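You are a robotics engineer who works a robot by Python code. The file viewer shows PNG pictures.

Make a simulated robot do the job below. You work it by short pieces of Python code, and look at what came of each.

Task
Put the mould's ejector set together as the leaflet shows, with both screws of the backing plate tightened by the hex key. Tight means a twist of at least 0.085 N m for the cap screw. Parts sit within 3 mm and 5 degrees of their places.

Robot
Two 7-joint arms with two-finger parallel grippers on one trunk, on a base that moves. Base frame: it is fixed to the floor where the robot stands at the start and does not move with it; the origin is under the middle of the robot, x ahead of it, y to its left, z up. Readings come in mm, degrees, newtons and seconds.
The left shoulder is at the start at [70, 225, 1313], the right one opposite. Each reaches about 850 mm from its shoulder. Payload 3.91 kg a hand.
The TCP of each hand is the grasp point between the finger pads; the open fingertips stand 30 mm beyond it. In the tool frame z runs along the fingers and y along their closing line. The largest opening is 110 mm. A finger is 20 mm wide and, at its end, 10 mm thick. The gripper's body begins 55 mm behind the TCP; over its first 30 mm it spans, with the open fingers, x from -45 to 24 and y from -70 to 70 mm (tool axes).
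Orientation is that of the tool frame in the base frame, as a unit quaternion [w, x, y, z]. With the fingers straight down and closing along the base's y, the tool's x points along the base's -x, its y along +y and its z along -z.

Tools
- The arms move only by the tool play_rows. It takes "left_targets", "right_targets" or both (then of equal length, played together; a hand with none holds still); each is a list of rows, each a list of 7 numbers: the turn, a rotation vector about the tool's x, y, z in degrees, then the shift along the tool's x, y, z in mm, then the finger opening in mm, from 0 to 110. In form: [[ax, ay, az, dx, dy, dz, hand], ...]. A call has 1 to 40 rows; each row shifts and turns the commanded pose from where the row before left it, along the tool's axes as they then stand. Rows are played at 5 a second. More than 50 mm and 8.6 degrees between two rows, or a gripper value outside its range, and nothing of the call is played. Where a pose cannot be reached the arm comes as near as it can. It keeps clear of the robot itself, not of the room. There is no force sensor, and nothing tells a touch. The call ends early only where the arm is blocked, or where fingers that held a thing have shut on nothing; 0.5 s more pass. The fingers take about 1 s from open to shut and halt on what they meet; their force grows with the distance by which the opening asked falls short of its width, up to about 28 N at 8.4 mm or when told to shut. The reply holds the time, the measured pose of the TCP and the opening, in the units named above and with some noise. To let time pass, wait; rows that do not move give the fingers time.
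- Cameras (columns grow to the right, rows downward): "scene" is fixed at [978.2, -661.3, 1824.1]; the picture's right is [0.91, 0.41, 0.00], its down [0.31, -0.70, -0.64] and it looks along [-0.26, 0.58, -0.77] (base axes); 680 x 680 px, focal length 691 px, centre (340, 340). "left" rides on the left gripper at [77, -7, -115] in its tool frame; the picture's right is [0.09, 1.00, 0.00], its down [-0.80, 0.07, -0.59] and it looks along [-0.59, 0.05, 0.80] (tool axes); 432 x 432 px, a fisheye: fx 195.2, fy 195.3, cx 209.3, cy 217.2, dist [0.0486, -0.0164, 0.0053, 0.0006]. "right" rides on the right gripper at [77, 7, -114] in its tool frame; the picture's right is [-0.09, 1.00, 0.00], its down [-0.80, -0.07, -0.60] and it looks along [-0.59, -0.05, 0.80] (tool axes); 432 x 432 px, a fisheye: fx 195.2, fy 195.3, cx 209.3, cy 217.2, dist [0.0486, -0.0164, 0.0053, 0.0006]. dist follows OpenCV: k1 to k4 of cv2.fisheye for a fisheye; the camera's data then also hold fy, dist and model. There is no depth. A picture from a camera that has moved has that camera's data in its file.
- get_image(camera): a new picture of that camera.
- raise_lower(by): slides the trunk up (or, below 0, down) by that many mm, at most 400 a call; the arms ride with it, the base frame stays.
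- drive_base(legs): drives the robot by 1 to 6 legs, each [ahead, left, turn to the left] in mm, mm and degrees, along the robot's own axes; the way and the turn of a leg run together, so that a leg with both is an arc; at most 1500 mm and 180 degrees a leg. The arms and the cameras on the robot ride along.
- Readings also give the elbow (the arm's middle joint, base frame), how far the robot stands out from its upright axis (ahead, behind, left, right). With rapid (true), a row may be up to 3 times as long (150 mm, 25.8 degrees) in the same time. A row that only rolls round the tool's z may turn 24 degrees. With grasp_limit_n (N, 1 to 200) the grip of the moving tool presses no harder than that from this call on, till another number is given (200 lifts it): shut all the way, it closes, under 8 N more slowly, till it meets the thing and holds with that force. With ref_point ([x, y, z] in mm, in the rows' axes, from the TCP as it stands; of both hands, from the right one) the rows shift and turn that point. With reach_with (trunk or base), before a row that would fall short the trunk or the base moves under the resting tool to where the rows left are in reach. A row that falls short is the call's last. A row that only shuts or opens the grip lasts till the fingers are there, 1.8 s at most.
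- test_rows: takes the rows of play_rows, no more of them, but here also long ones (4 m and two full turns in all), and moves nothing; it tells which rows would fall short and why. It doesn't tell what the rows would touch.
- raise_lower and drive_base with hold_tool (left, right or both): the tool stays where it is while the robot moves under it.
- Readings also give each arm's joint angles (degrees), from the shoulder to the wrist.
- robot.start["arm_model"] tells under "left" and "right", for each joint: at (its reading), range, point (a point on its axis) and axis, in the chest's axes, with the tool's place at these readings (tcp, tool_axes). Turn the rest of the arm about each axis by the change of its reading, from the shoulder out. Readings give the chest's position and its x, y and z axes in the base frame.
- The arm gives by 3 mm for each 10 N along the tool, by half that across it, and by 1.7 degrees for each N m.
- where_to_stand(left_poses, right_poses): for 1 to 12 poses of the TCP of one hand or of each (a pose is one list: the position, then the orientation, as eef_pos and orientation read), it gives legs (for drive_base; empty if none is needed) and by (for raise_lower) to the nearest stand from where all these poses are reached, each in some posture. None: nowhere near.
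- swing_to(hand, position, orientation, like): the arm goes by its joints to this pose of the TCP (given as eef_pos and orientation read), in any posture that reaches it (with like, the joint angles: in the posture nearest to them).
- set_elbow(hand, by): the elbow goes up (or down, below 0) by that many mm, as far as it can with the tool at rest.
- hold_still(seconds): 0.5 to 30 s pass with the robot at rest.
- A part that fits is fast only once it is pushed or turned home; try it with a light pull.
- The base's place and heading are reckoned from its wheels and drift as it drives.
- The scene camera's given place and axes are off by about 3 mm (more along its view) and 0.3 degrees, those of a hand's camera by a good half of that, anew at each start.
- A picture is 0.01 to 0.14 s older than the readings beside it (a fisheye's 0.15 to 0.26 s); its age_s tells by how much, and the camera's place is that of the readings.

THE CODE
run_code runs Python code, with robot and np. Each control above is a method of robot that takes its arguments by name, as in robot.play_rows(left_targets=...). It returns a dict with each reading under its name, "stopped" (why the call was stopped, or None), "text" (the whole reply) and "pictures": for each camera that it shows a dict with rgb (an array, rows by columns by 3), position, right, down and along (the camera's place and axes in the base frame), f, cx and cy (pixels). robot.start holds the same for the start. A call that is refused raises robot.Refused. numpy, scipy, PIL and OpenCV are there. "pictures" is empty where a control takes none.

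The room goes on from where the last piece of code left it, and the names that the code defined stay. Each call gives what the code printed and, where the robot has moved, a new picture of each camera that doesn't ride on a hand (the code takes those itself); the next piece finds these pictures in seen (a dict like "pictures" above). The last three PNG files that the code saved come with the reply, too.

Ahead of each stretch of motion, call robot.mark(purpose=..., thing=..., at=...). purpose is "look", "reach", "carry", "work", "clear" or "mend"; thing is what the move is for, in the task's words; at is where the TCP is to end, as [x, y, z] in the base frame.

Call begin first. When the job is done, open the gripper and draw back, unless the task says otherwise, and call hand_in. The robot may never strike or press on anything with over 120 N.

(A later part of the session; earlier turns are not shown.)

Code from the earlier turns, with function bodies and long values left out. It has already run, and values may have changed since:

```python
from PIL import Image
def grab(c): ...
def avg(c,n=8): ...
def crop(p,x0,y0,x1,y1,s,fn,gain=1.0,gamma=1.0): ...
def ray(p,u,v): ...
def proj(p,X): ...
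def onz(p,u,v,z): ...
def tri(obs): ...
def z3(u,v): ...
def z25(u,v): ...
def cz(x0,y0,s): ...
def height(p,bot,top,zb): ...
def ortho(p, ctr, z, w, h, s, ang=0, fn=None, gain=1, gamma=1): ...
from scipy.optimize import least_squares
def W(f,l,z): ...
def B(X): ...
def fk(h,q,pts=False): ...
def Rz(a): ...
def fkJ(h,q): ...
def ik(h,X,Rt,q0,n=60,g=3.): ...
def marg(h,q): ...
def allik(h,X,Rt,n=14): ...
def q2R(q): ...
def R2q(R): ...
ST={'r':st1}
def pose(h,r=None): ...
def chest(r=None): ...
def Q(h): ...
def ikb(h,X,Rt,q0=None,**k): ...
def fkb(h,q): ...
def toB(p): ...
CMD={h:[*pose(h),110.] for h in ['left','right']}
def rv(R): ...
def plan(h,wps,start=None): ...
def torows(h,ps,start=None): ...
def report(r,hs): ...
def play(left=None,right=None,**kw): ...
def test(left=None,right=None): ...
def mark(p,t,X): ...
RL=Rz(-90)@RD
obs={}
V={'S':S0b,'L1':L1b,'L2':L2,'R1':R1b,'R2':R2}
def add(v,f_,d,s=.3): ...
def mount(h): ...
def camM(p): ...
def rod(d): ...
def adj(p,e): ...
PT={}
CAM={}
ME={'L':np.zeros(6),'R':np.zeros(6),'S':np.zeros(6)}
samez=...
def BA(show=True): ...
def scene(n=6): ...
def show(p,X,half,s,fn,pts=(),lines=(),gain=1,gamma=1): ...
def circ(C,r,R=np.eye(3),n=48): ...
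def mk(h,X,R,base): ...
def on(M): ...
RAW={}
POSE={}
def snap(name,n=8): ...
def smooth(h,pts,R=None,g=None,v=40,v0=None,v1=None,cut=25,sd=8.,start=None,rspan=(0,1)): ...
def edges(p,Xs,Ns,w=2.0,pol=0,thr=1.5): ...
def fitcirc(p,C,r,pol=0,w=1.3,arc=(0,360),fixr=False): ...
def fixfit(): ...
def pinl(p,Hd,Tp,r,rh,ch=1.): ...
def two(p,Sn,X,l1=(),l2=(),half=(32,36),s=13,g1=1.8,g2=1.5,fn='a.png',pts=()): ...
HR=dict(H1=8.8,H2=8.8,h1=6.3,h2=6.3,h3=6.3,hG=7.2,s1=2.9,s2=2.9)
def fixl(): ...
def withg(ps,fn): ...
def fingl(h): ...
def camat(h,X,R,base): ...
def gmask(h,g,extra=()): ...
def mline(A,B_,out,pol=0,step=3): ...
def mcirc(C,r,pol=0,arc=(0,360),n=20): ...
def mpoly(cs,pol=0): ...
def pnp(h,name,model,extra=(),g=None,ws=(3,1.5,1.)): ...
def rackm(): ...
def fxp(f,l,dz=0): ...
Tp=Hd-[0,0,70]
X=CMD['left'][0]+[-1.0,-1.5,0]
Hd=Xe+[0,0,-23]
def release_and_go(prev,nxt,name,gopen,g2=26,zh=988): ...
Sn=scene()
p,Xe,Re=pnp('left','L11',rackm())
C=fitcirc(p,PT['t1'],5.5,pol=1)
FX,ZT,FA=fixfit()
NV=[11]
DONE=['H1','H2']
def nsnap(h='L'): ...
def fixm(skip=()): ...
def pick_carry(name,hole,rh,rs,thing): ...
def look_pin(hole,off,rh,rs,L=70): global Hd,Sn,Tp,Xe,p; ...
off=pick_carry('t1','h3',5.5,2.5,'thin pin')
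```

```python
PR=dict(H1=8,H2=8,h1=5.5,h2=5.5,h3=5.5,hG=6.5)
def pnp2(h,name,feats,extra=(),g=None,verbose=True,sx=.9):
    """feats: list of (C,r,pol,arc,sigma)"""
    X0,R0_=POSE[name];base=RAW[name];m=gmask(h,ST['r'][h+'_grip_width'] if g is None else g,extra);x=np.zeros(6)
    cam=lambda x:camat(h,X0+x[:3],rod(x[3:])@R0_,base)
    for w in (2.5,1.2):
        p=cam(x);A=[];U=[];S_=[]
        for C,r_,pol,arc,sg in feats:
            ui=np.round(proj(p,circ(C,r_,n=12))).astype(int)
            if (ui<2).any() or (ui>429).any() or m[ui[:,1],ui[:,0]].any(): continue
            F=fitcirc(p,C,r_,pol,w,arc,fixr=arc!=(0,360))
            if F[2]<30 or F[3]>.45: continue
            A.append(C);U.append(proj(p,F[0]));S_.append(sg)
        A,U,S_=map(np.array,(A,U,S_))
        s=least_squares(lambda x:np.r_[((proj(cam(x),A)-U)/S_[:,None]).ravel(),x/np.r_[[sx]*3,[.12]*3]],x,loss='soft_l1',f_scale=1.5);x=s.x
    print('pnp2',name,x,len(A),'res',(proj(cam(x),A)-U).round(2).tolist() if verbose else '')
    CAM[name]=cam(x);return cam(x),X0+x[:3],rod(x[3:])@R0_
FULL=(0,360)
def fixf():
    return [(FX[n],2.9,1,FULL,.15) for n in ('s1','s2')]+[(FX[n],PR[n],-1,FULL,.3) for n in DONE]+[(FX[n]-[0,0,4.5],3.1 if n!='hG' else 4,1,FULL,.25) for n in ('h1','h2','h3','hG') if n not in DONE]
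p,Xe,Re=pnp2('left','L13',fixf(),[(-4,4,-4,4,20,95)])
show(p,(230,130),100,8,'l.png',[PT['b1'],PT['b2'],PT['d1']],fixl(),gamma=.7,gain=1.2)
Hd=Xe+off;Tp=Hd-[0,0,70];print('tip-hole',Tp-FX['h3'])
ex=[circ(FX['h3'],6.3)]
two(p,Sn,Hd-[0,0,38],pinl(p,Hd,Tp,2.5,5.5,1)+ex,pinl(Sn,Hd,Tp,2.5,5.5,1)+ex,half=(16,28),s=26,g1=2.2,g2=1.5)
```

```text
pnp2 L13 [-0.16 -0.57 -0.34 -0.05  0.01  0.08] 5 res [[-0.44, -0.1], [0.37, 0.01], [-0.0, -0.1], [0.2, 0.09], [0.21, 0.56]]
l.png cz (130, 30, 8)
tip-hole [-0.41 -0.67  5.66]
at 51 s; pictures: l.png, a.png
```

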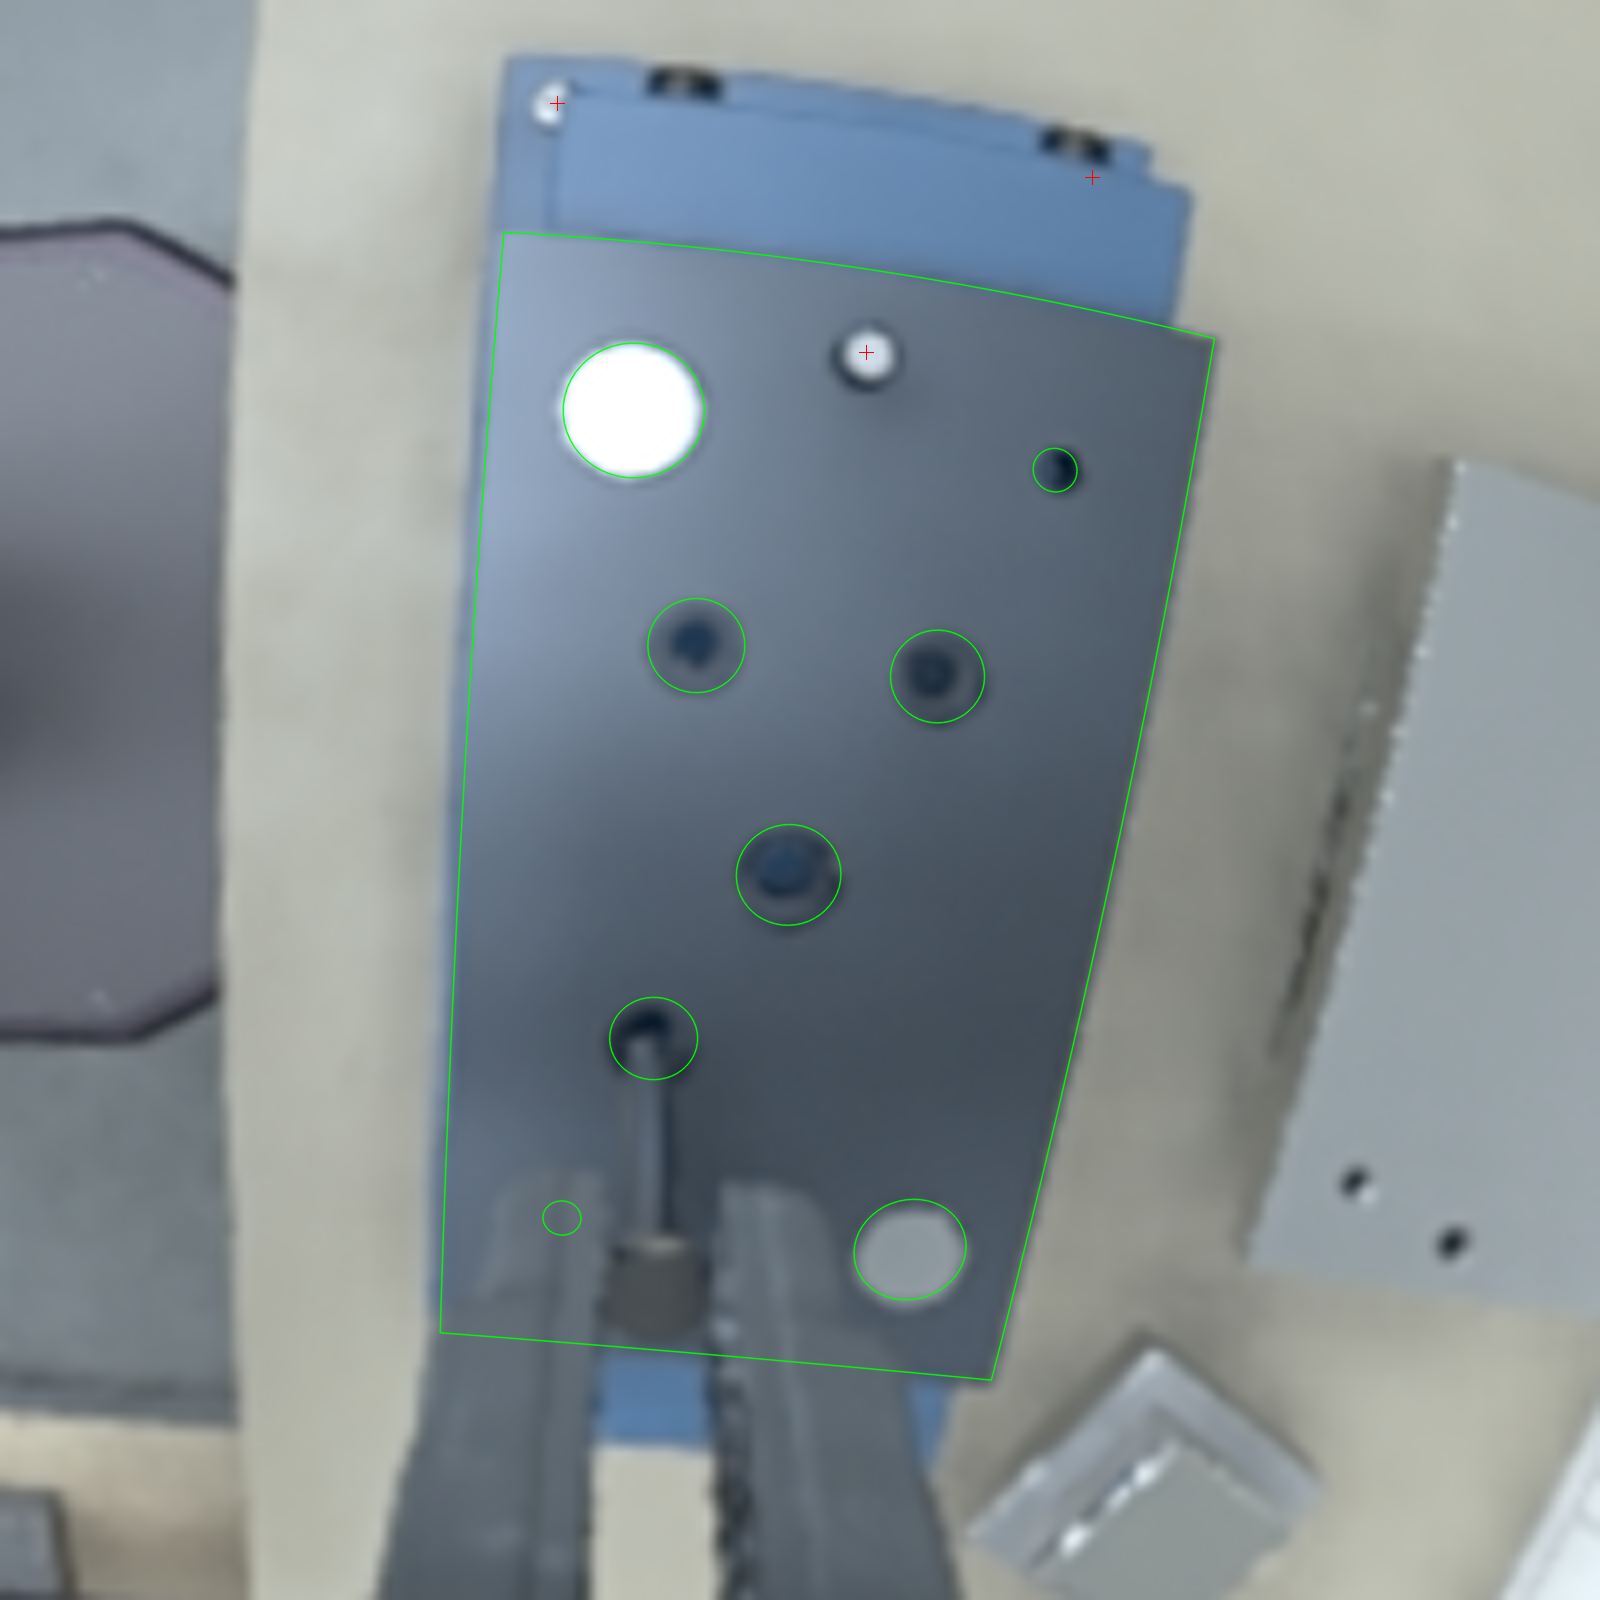

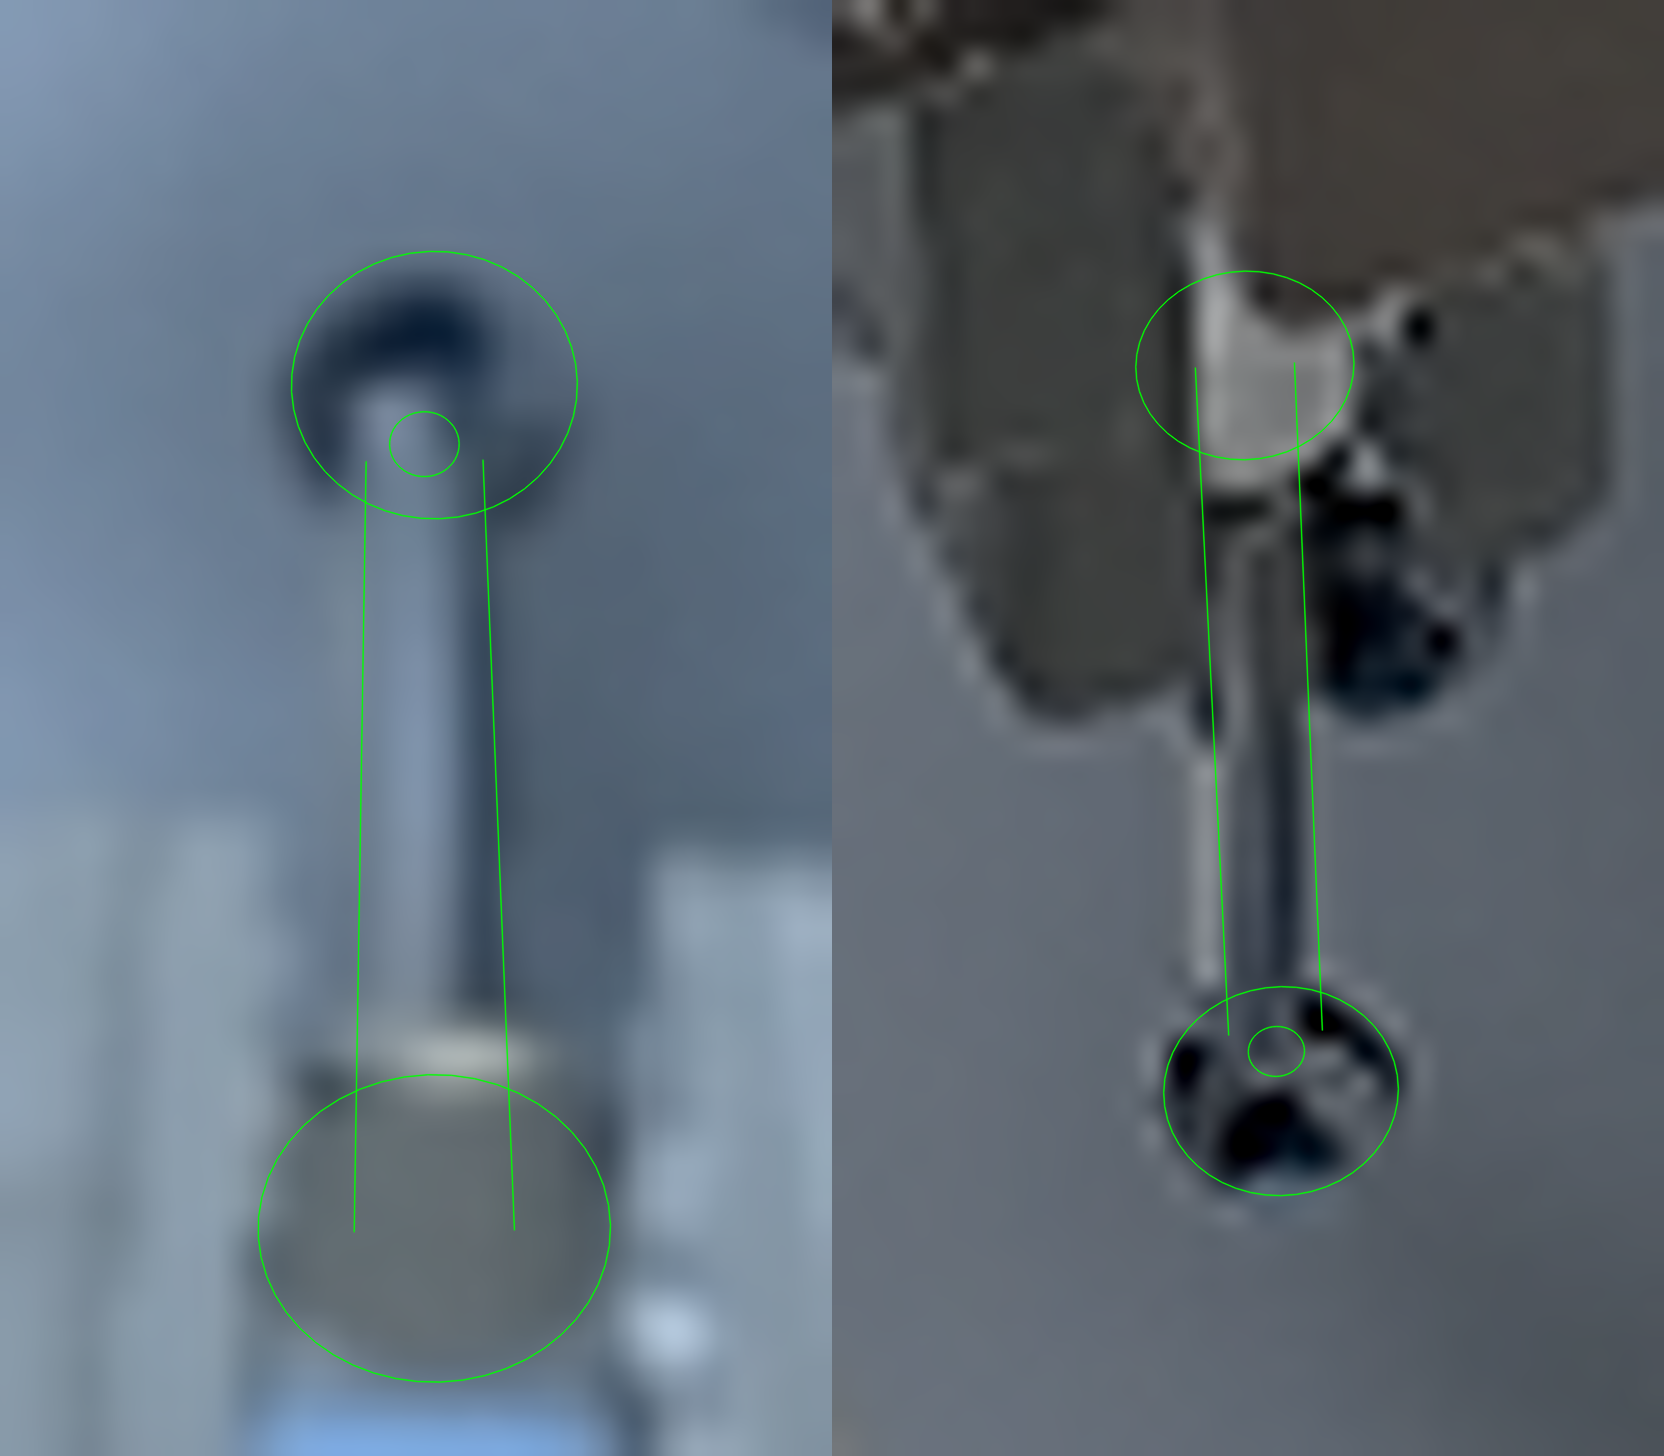

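```python
import inspect
LOOSE={'L6':3.,'L10':3.,'L3':1.5,'L7':1.2,'L5':1.,'L9':1.}
def BA(show=True):
    names=sorted({n for v,n in obs if sum((w,n) in obs for w in V)>=2});views=[v for v in V if v!='S' and any(w==v for w,n in obs)]
    for n in names:
        if n not in PT: PT[n]=tri([(CAM.get(v,V[v]),*obs[(v,n)][:2]) for v in V if (v,n) in obs])[0]
    x0=np.r_[ME['L'],ME['R'],ME['S'],np.zeros(6*len(views)),np.ravel([PT[n] for n in names])]
    idx={v:[i for i,n in enumerate(names) if (v,n) in obs] for v in ['S']+views}
    O={v:np.array([obs[(v,names[i])] for i in idx[v]]) for v in idx}
    grp=[[names.index(n) for n in g if n in names] for g in samez];grp=[g for g in grp if len(g)>1]
    Ms=[camM(V[v]) for v in views]
    def un(x):
        m=dict(L=x[:6],R=x[6:12],S=x[12:18]);pv=x[18:18+6*len(views)].reshape(-1,6);X=x[18+6*len(views):].reshape(-1,3)
        cams={'S':adj(V['S'],m['S'])}
        for v,e in zip(views,pv): cams[v]=adj(V[v],m[v[0]]+e)
        return m,pv,X,cams
    def res(x):
        m,pv,X,cams=un(x)
        r=[m['L']/np.r_[[1.5]*3,[.2]*3],m['R']/np.r_[[1.5]*3,[.2]*3],m['S']/np.r_[[8]*3,[.5]*3]]
        for v,e,M in zip(views,pv,Ms): r.append(np.r_[M@e[:3]/[.6,.7,LOOSE.get(v,.6)],e[3:]/.1])
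        for v in idx:
            if len(idx[v]): r.append(((proj(cams[v],X[idx[v]])-O[v][:,:2])/O[v][:,2:]).ravel())
        for g in grp: r.append((X[g,2]-X[g,2].mean())/.15)
        return np.concatenate(r)
    s=least_squares(res,x0,loss='soft_l1',f_scale=2.);m,pv,X,cams=un(s.x)
    ME.update(m);CAM.update(cams);PT.update(dict(zip(names,X)))
    print('cost',s.cost,len(s.fun)-len(x0),m)
    if show:
        for v,e,M in zip(views,pv,Ms): print(v,M@e[:3],e[3:],'rms',np.sqrt(np.mean((proj(cams[v],X[idx[v]])-O[v][:,:2])**2)).round(2))
        print({n:PT[n].round(1).tolist() for n in names})
add('L13',cz(130,30,8),dict(H1=(631,410),H2=(911,1254),d1=(868,355),s1=(1057,470),h1=(694,646),h2=(938,678),hG=(788,879)),.2)
BA();FX,ZT,FA=fixfit()
p,Xe,Re=pnp2('left','L13',fixf(),[(-4,4,-4,4,20,95)])
Hd=Xe+off;Tp=Hd-[0,0,70];print('tip-hole',Tp-FX['h3'])
ex=[circ(FX['h3'],6.3)]
two(p,{**CAM['S'],'rgb':Sn['rgb']},Hd-[0,0,38],pinl(p,Hd,Tp,3,5.5,1)+ex,pinl(Sn,Hd,Tp,3,5.5,1)+ex,half=(16,28),s=26,g1=2.2,g2=1.5)
```

```text
cost 56.07116021294971 196 {'L': array([-0.88, -0.82, -1.63, -0.2 , -0.1 , -0.13]), 'R': array([-0.25,  0.04,  0.89, -0.14,  0.16, -0.03]), 'S': array([-1.28, -3.78,  3.59,  0.07,  0.12,  0.22])}
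L1 [-0.07 -0.19  0.74] [-0.07 -0.05  0.02] rms 0.31
L2 [ 0.68 -0.18  0.52] [-0.08  0.03 -0.  ] rms 0.16
R1 [ 0.08 -0.07 -0.11] [-0.03  0.04 -0.01] rms 0.25
L3 [-0.73 -0.73  0.1 ] [-0.02 -0.05 -0.09] rms 0.07
L4 [-0.83 -0.31 -1.06] [0.05 0.   0.04] rms 0.12
L5 [-0.47  0.51 -0.58] [ 0.04 -0.05  0.  ] rms 0.1
L6 [-0.06  0.03  2.05] [ 0.03 -0.04 -0.02] rms 0.14
L7 [ 0.93  0.19 -0.31] [-0.02  0.05  0.02] rms 0.05
L9 [ 0.18  0.05 -0.43] [ 0.01  0.05 -0.01] rms 0.1
L10 [0.43 0.97 3.33] [0.04 0.01 0.04] rms 0.06
L13 [-0.12 -0.19  0.01] [-0.03  0.02 -0.04] rms 0.09
{'G': [501.7, -383.7, 948.9], 'H1': [331.0, -630.7, 965.6], 'H2': [384.8, -747.4, 965.5], 'T1': [541.0, -428.4, 949.1], 'T2': [545.4, -388.3, 949.1], 'b1': [313.2, -573.6, 886.4], 'b2': [403.5, -573.9, 886.4], 'b3': [311.8, -804.3, 886.4], 'b4': [401.7, -804.9, 886.4], 'd1': [358.2, -620.9, 974.6], 'd2': [357.8, -756.9, 974.0], 'g3': [305.1, -294.6, 918.4], 'g4': [444.9, -295.1, 918.4], 'h1': [342.0, -660.9, 965.5], 'h2': [374.2, -661.0, 965.6], 'h3': [341.7, -717.0, 965.5], 'hG': [357.9, -691.1, 965.5], 'o': [360.1, -124.1, 914.0], 'r1': [493.5, -276.9, 912.2], 'r2': [577.4, -286.2, 912.2], 'r3': [558.8, -455.6, 912.2], 'r4': [474.4, -446.5, 912.3], 's1': [385.3, -630.9, 965.5], 's2': [330.5, -747.1, 965.5], 'sc1': [510.9, -304.2, 935.4], 'sc2': [506.3, -343.7, 935.4], 't1': [497.5, -423.2, 949.6], 't3': [549.8, -348.6, 949.6], 't4': [554.2, -309.3, 949.6]}
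fix [ 357.92 -689.01   -0.29] 0.13912134524523748
pnp2 L13 [-0.03 -0.48  0.05 -0.04  0.    0.08] 5 res [[-0.32, -0.13], [0.31, -0.05], [-0.05, -0.06], [0.26, 0.14], [0.21, 0.69]]
tip-hole [-0.33 -0.62  4.85]
at 51 s; pictures: a.png
```

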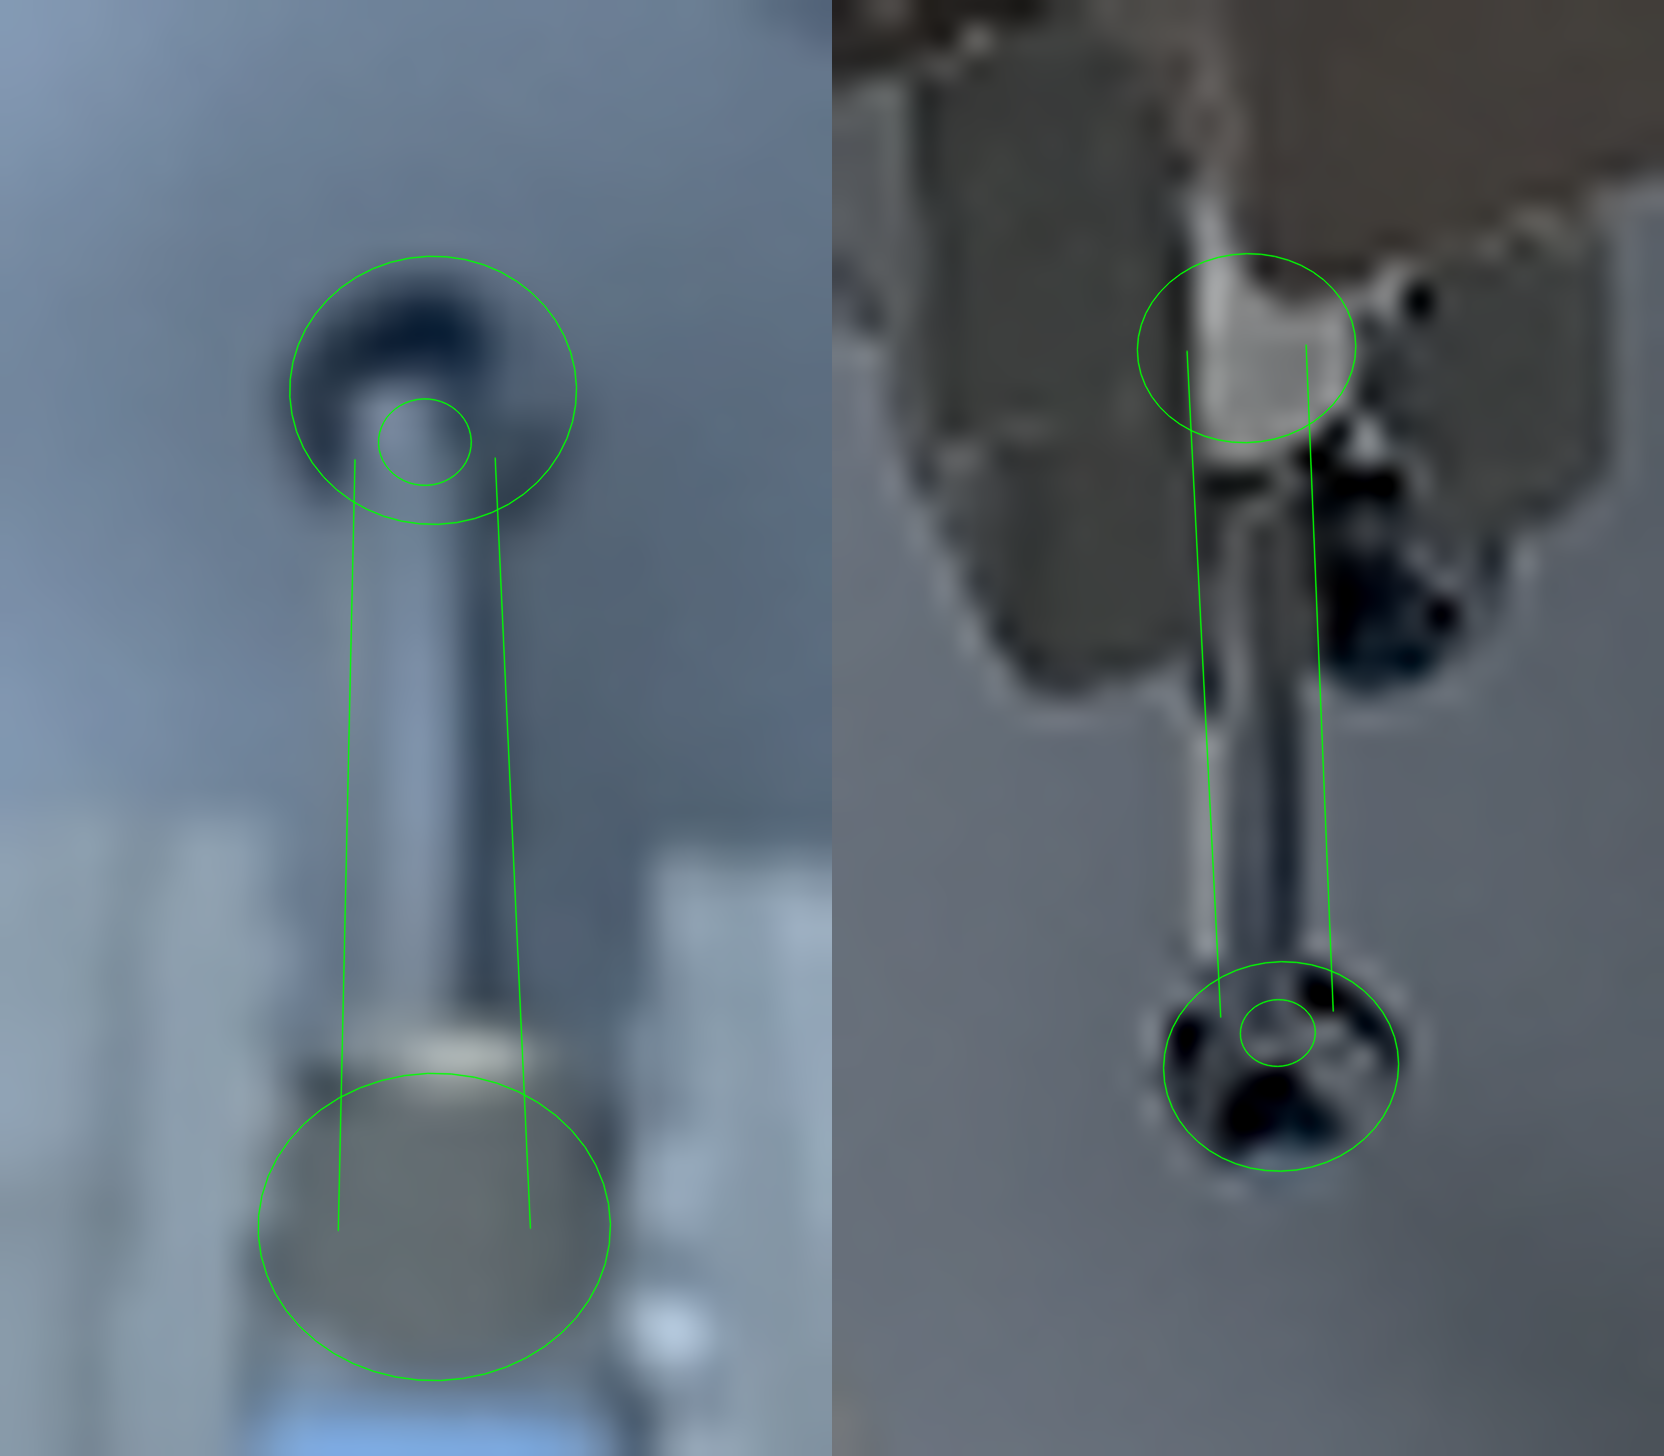

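```python
X=CMD['left'][0]+[0.85,0.1,0]
r=play(left=plan('left',[(X-[0,0,2],None,None,3),(X-[0,0,16],None,None,2.8)]))
def look_pin(hole,off,rh,rs,L=70,g1=2):
    global p,Sn,Xe,Hd,Tp
    n=nsnap();Sn=scene()
    p,Xe,Re=pnp2('left',n,fixf(),[(-4,4,-4,4,20,95)])
    Hd=Xe+off;Tp=Hd-[0,0,L];print('tip-hole',Tp-FX[hole])
    ex=[circ(FX[hole],HR[hole])]
    two(p,Sn,Hd-[0,0,36],pinl(p,Hd,Tp,rs,rh,1)+ex,pinl(Sn,Hd,Tp,rs,rh,1)+ex,half=(16,28),s=26,g1=g1,g2=1.5)
look_pin('h3',off,5.5,3)
```

```text
t 52.9 stopped None ["left joints allow a turn about the tool's z of: [280.0, -80.0]"] chest [ -24.52 -749.65 1378.1 ]
  left [ 342.81 -720.38 1049.6 ] err [ 0.92 -2.32  1.89] roterr [ 0.    0.   -0.01] g 11.0 q [ 102.   16. -115.  113.  -66.    2.   95.]
pnp2 L14 [ 0.17 -0.36  1.65  0.   -0.01 -0.  ] 5 res [[0.0, -0.15], [0.1, -0.08], [-0.03, 0.1], [0.16, 0.38], [-0.2, 0.1]]
tip-hole [ 0.73 -0.39 -9.56]
at 53 s; pictures: scene, a.png
```

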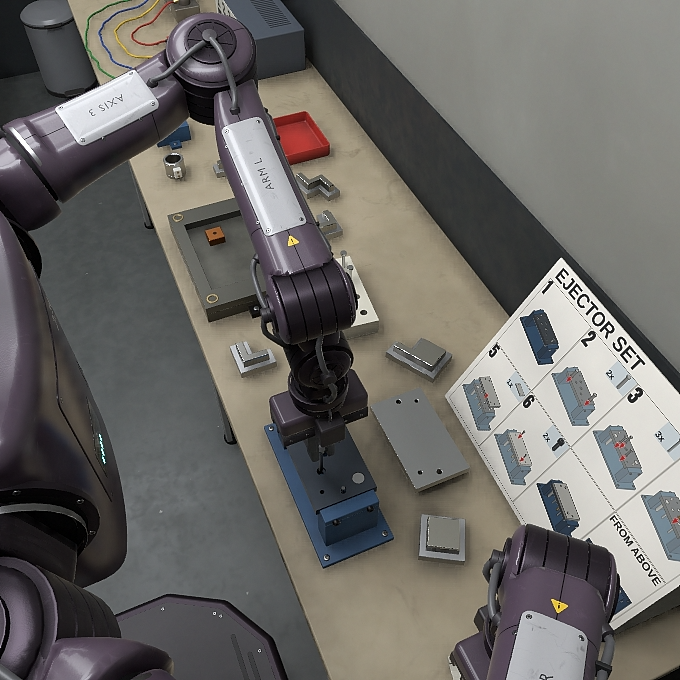

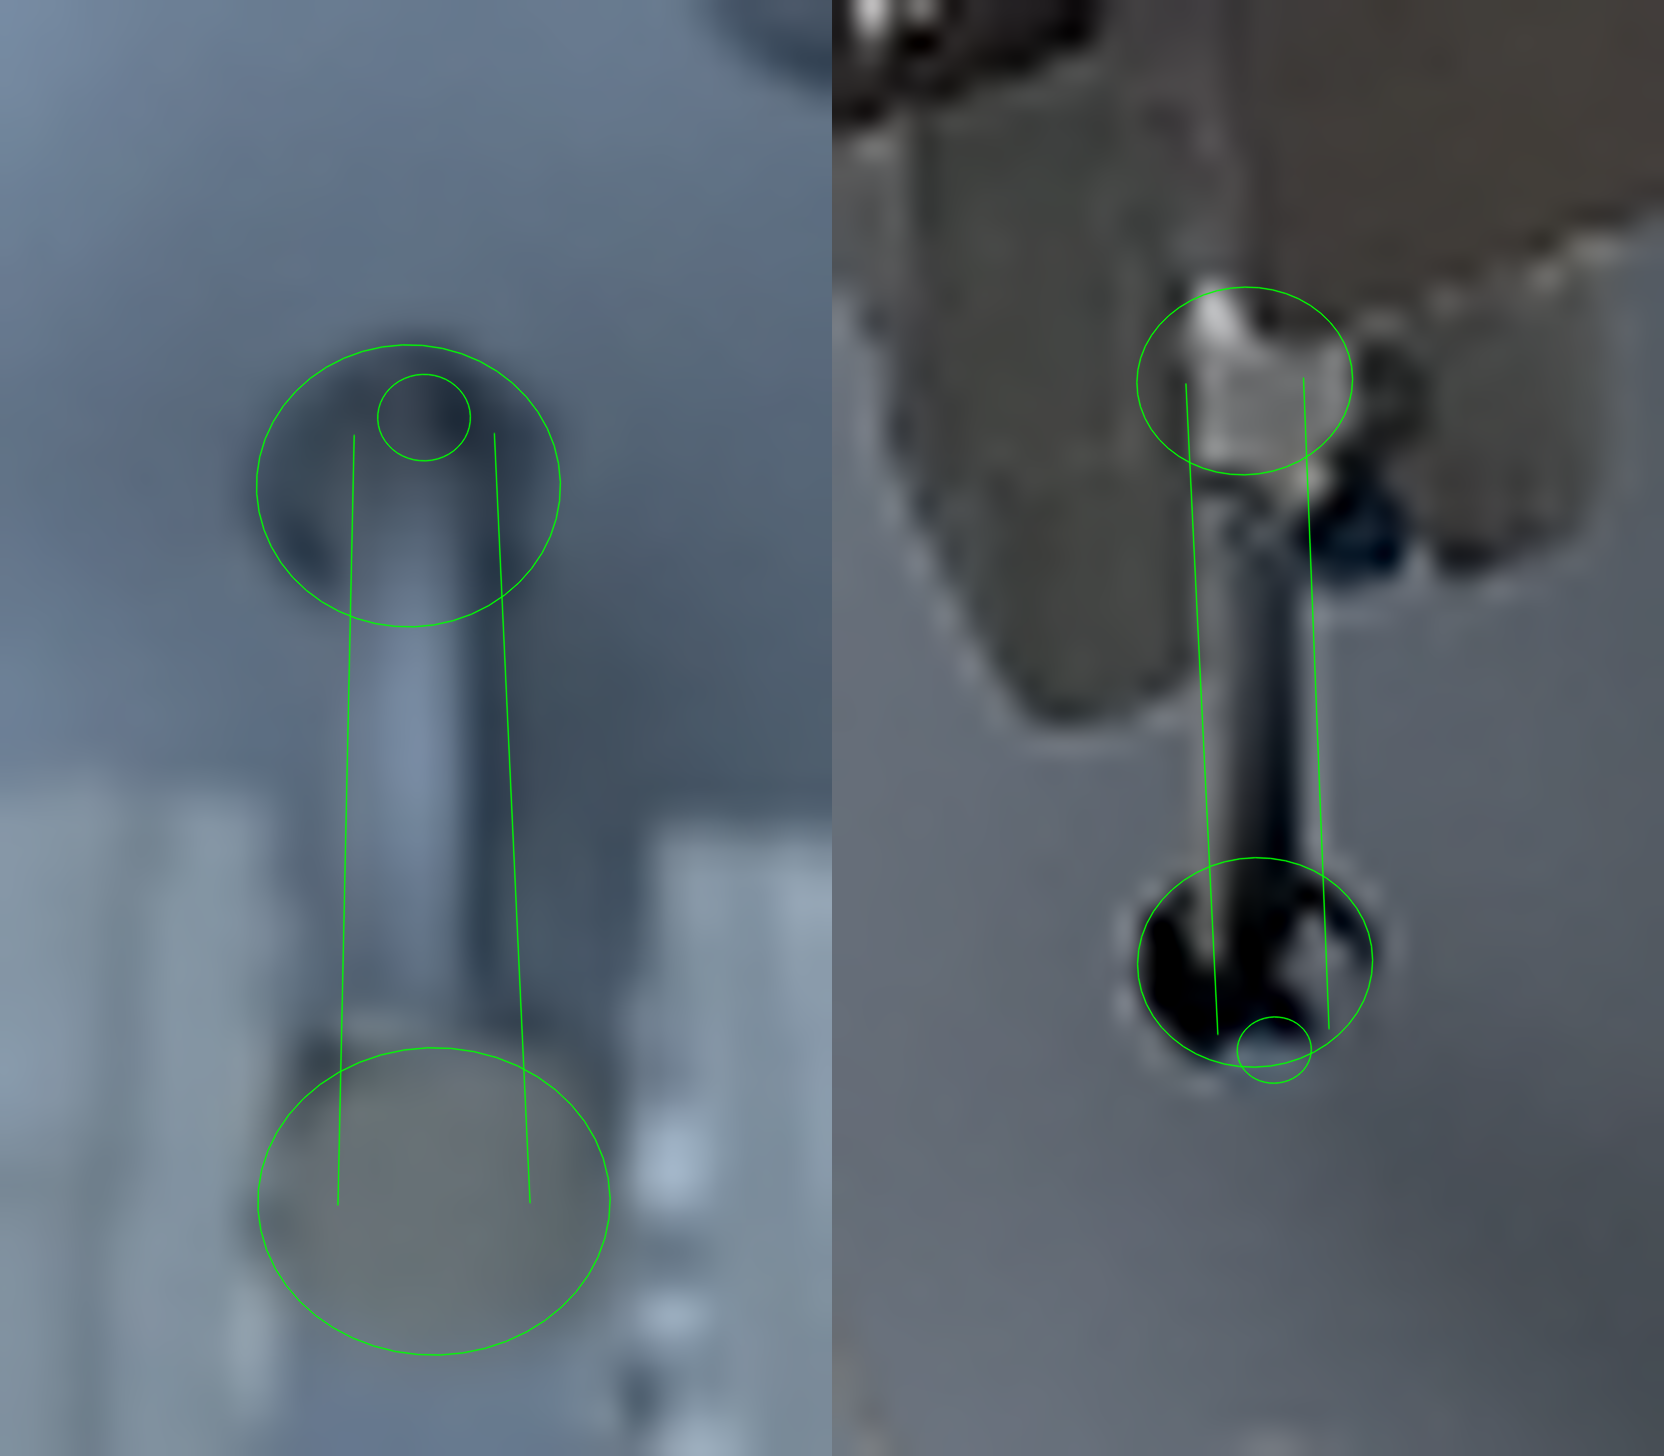

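```python
X=CMD['left'][0].copy()
r=play(left=plan('left',[(X-[0.2,0,6],None,None,2)]))
look_pin('h3',off,5.5,3)
ims=[show(CAM[n],(211,182),(20,32),14,None,gain=2,gamma=.8) for n in ['L13','L14','L15']]
Image.fromarray(np.hstack(ims)).save('b.png')
```

```text
t 54.1 stopped None ["left joints allow a turn about the tool's z of: [280.0, -80.0]"] chest [ -24.16 -749.59 1377.9 ]
  left [ 343.34 -719.49 1043.1 ] err [ 1.65 -1.42  1.39] roterr [-0.21 -0.08  0.14] g 10.9 q [ 101.   16. -115.  112.  -65.    2.   94.]
pnp2 L15 [ 0.99 -1.19  0.79 -0.02 -0.03  0.03] 4 res [[-0.04, -0.11], [0.08, -0.02], [-0.11, 0.26], [0.32, 0.18]]
tip-hole [  1.35  -1.22 -16.42]
at 54 s; pictures: scene, a.png, b.png
```

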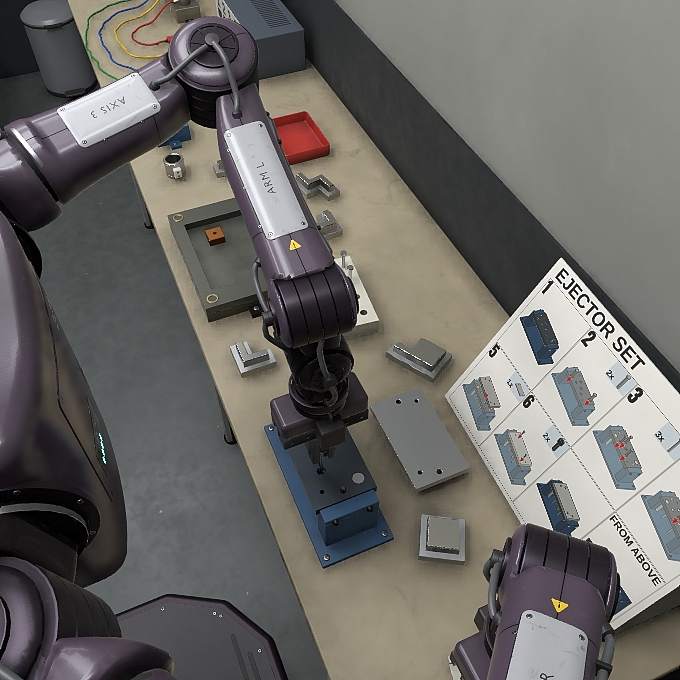

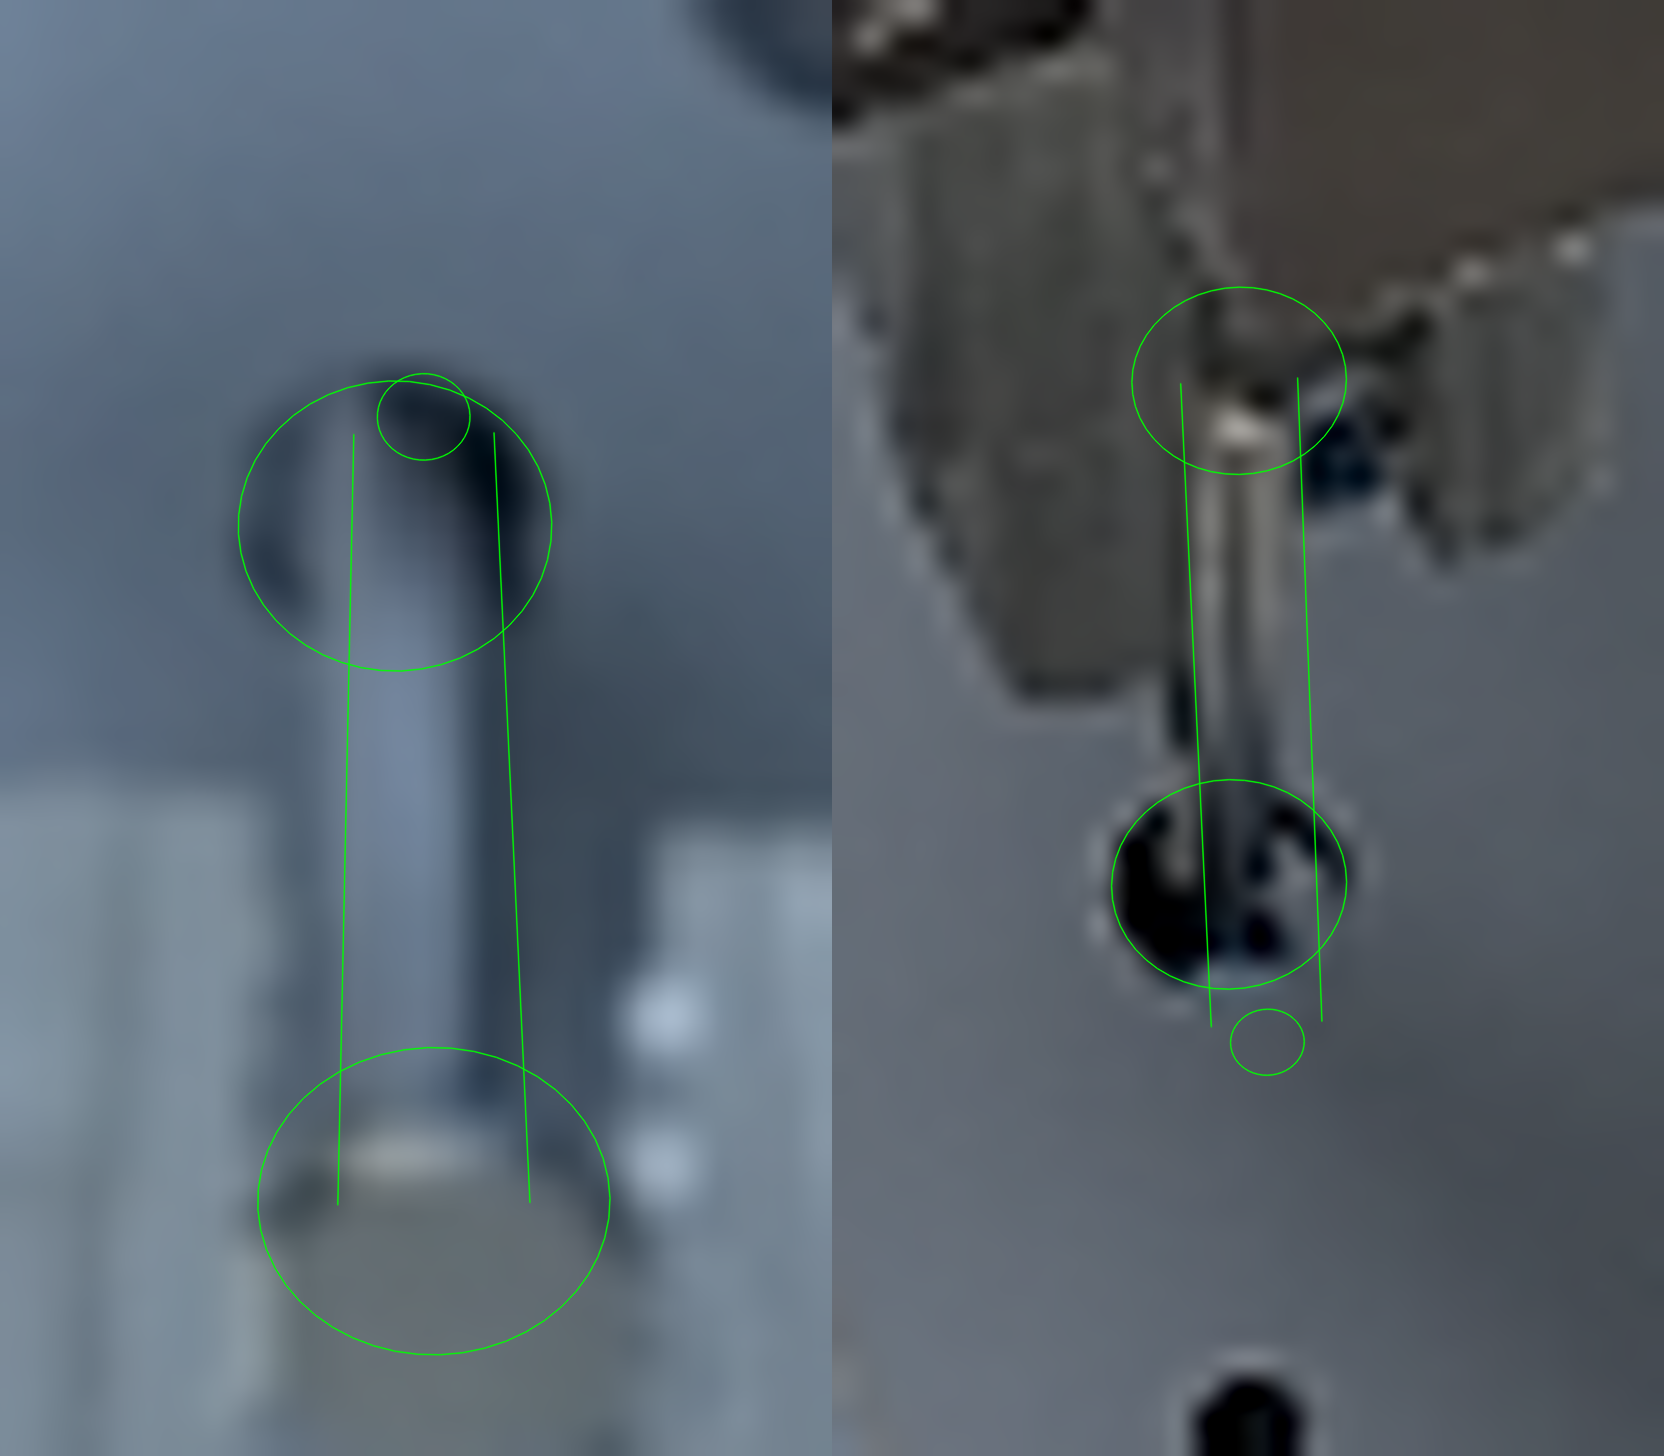

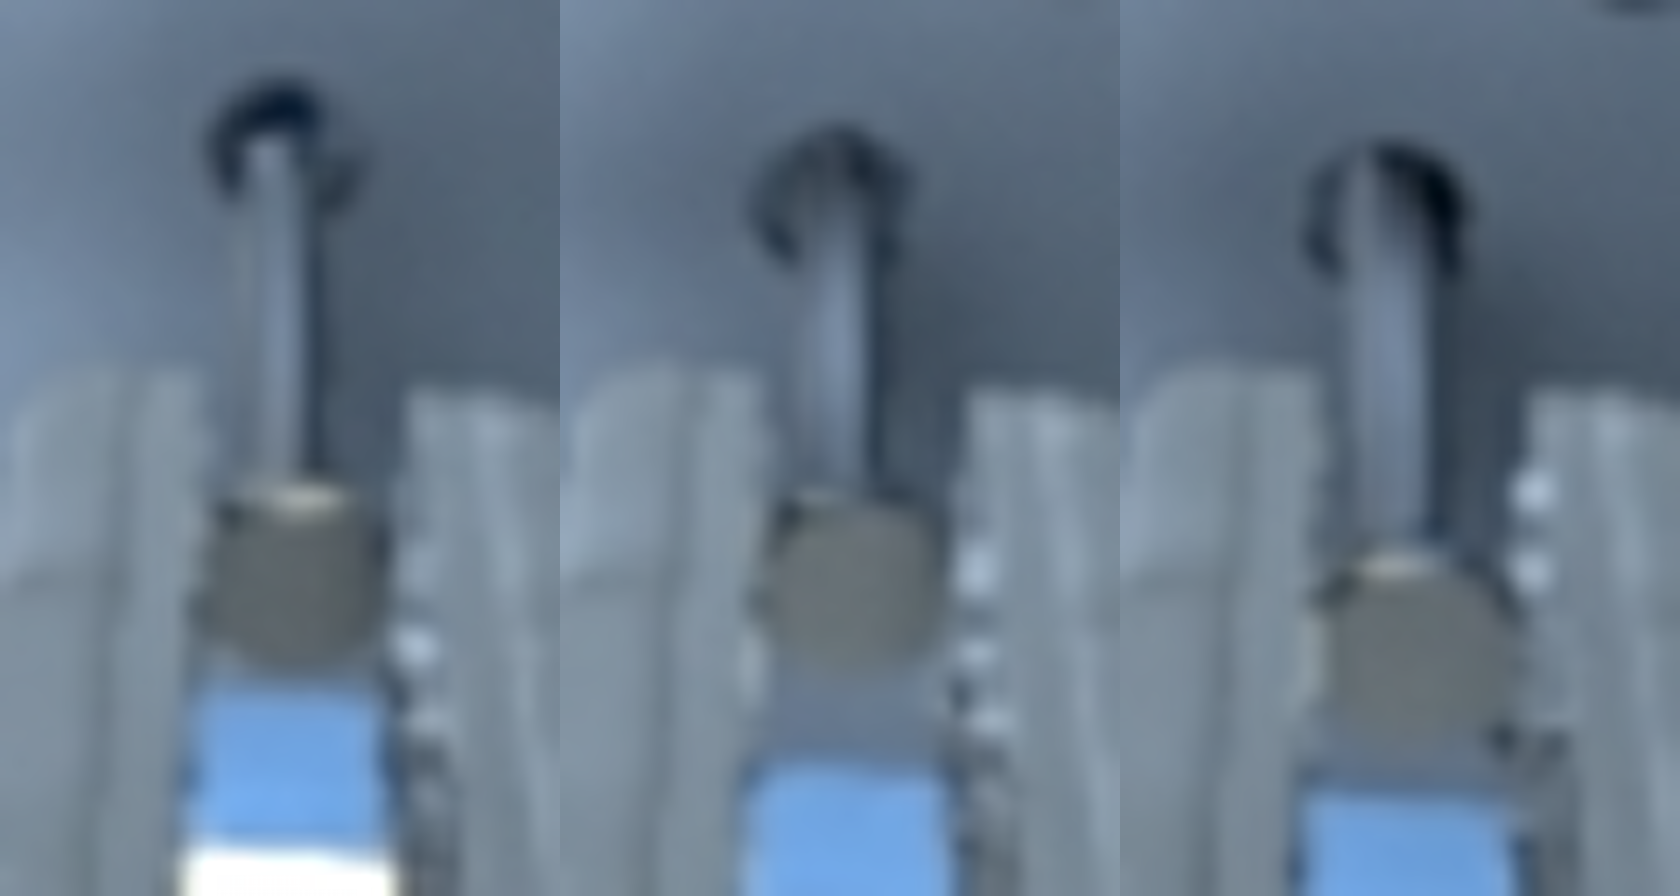

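```python
X=CMD['left'][0].copy()
mark('mend','thin pin',X+[-.3,2,12])
r=play(left=plan('left',[(X+[-.3,2,0],None,None,1),(X+[-.3,2,10],None,None,3.4),(X+[-.3,2,11],None,None,.5)]))
off=np.array([.45,1.1,-16.4])
look_pin('h3',off,5.5,3,65)
```

```text
t 55.8 stopped None ["left joints allow a turn about the tool's z of: [280.0, -80.0]"] chest [ -25.08 -747.71 1377.8 ]
  left [ 340.97 -716.77 1051.4 ] err [-0.42 -0.71 -1.31] roterr [0.21 0.08 0.14] g 10.9 q [ 102.   17. -115.  113.  -66.    3.   95.]
pnp2 L16 [ 0.13  0.08 -1.28 -0.04  0.01  0.09] 5 res [[-0.35, -0.03], [0.29, -0.01], [0.08, -0.08], [-0.03, -0.1], [0.76, 0.37]]
tip-hole [0.19 2.05 4.5 ]
at 56 s; pictures: scene, a.png
```

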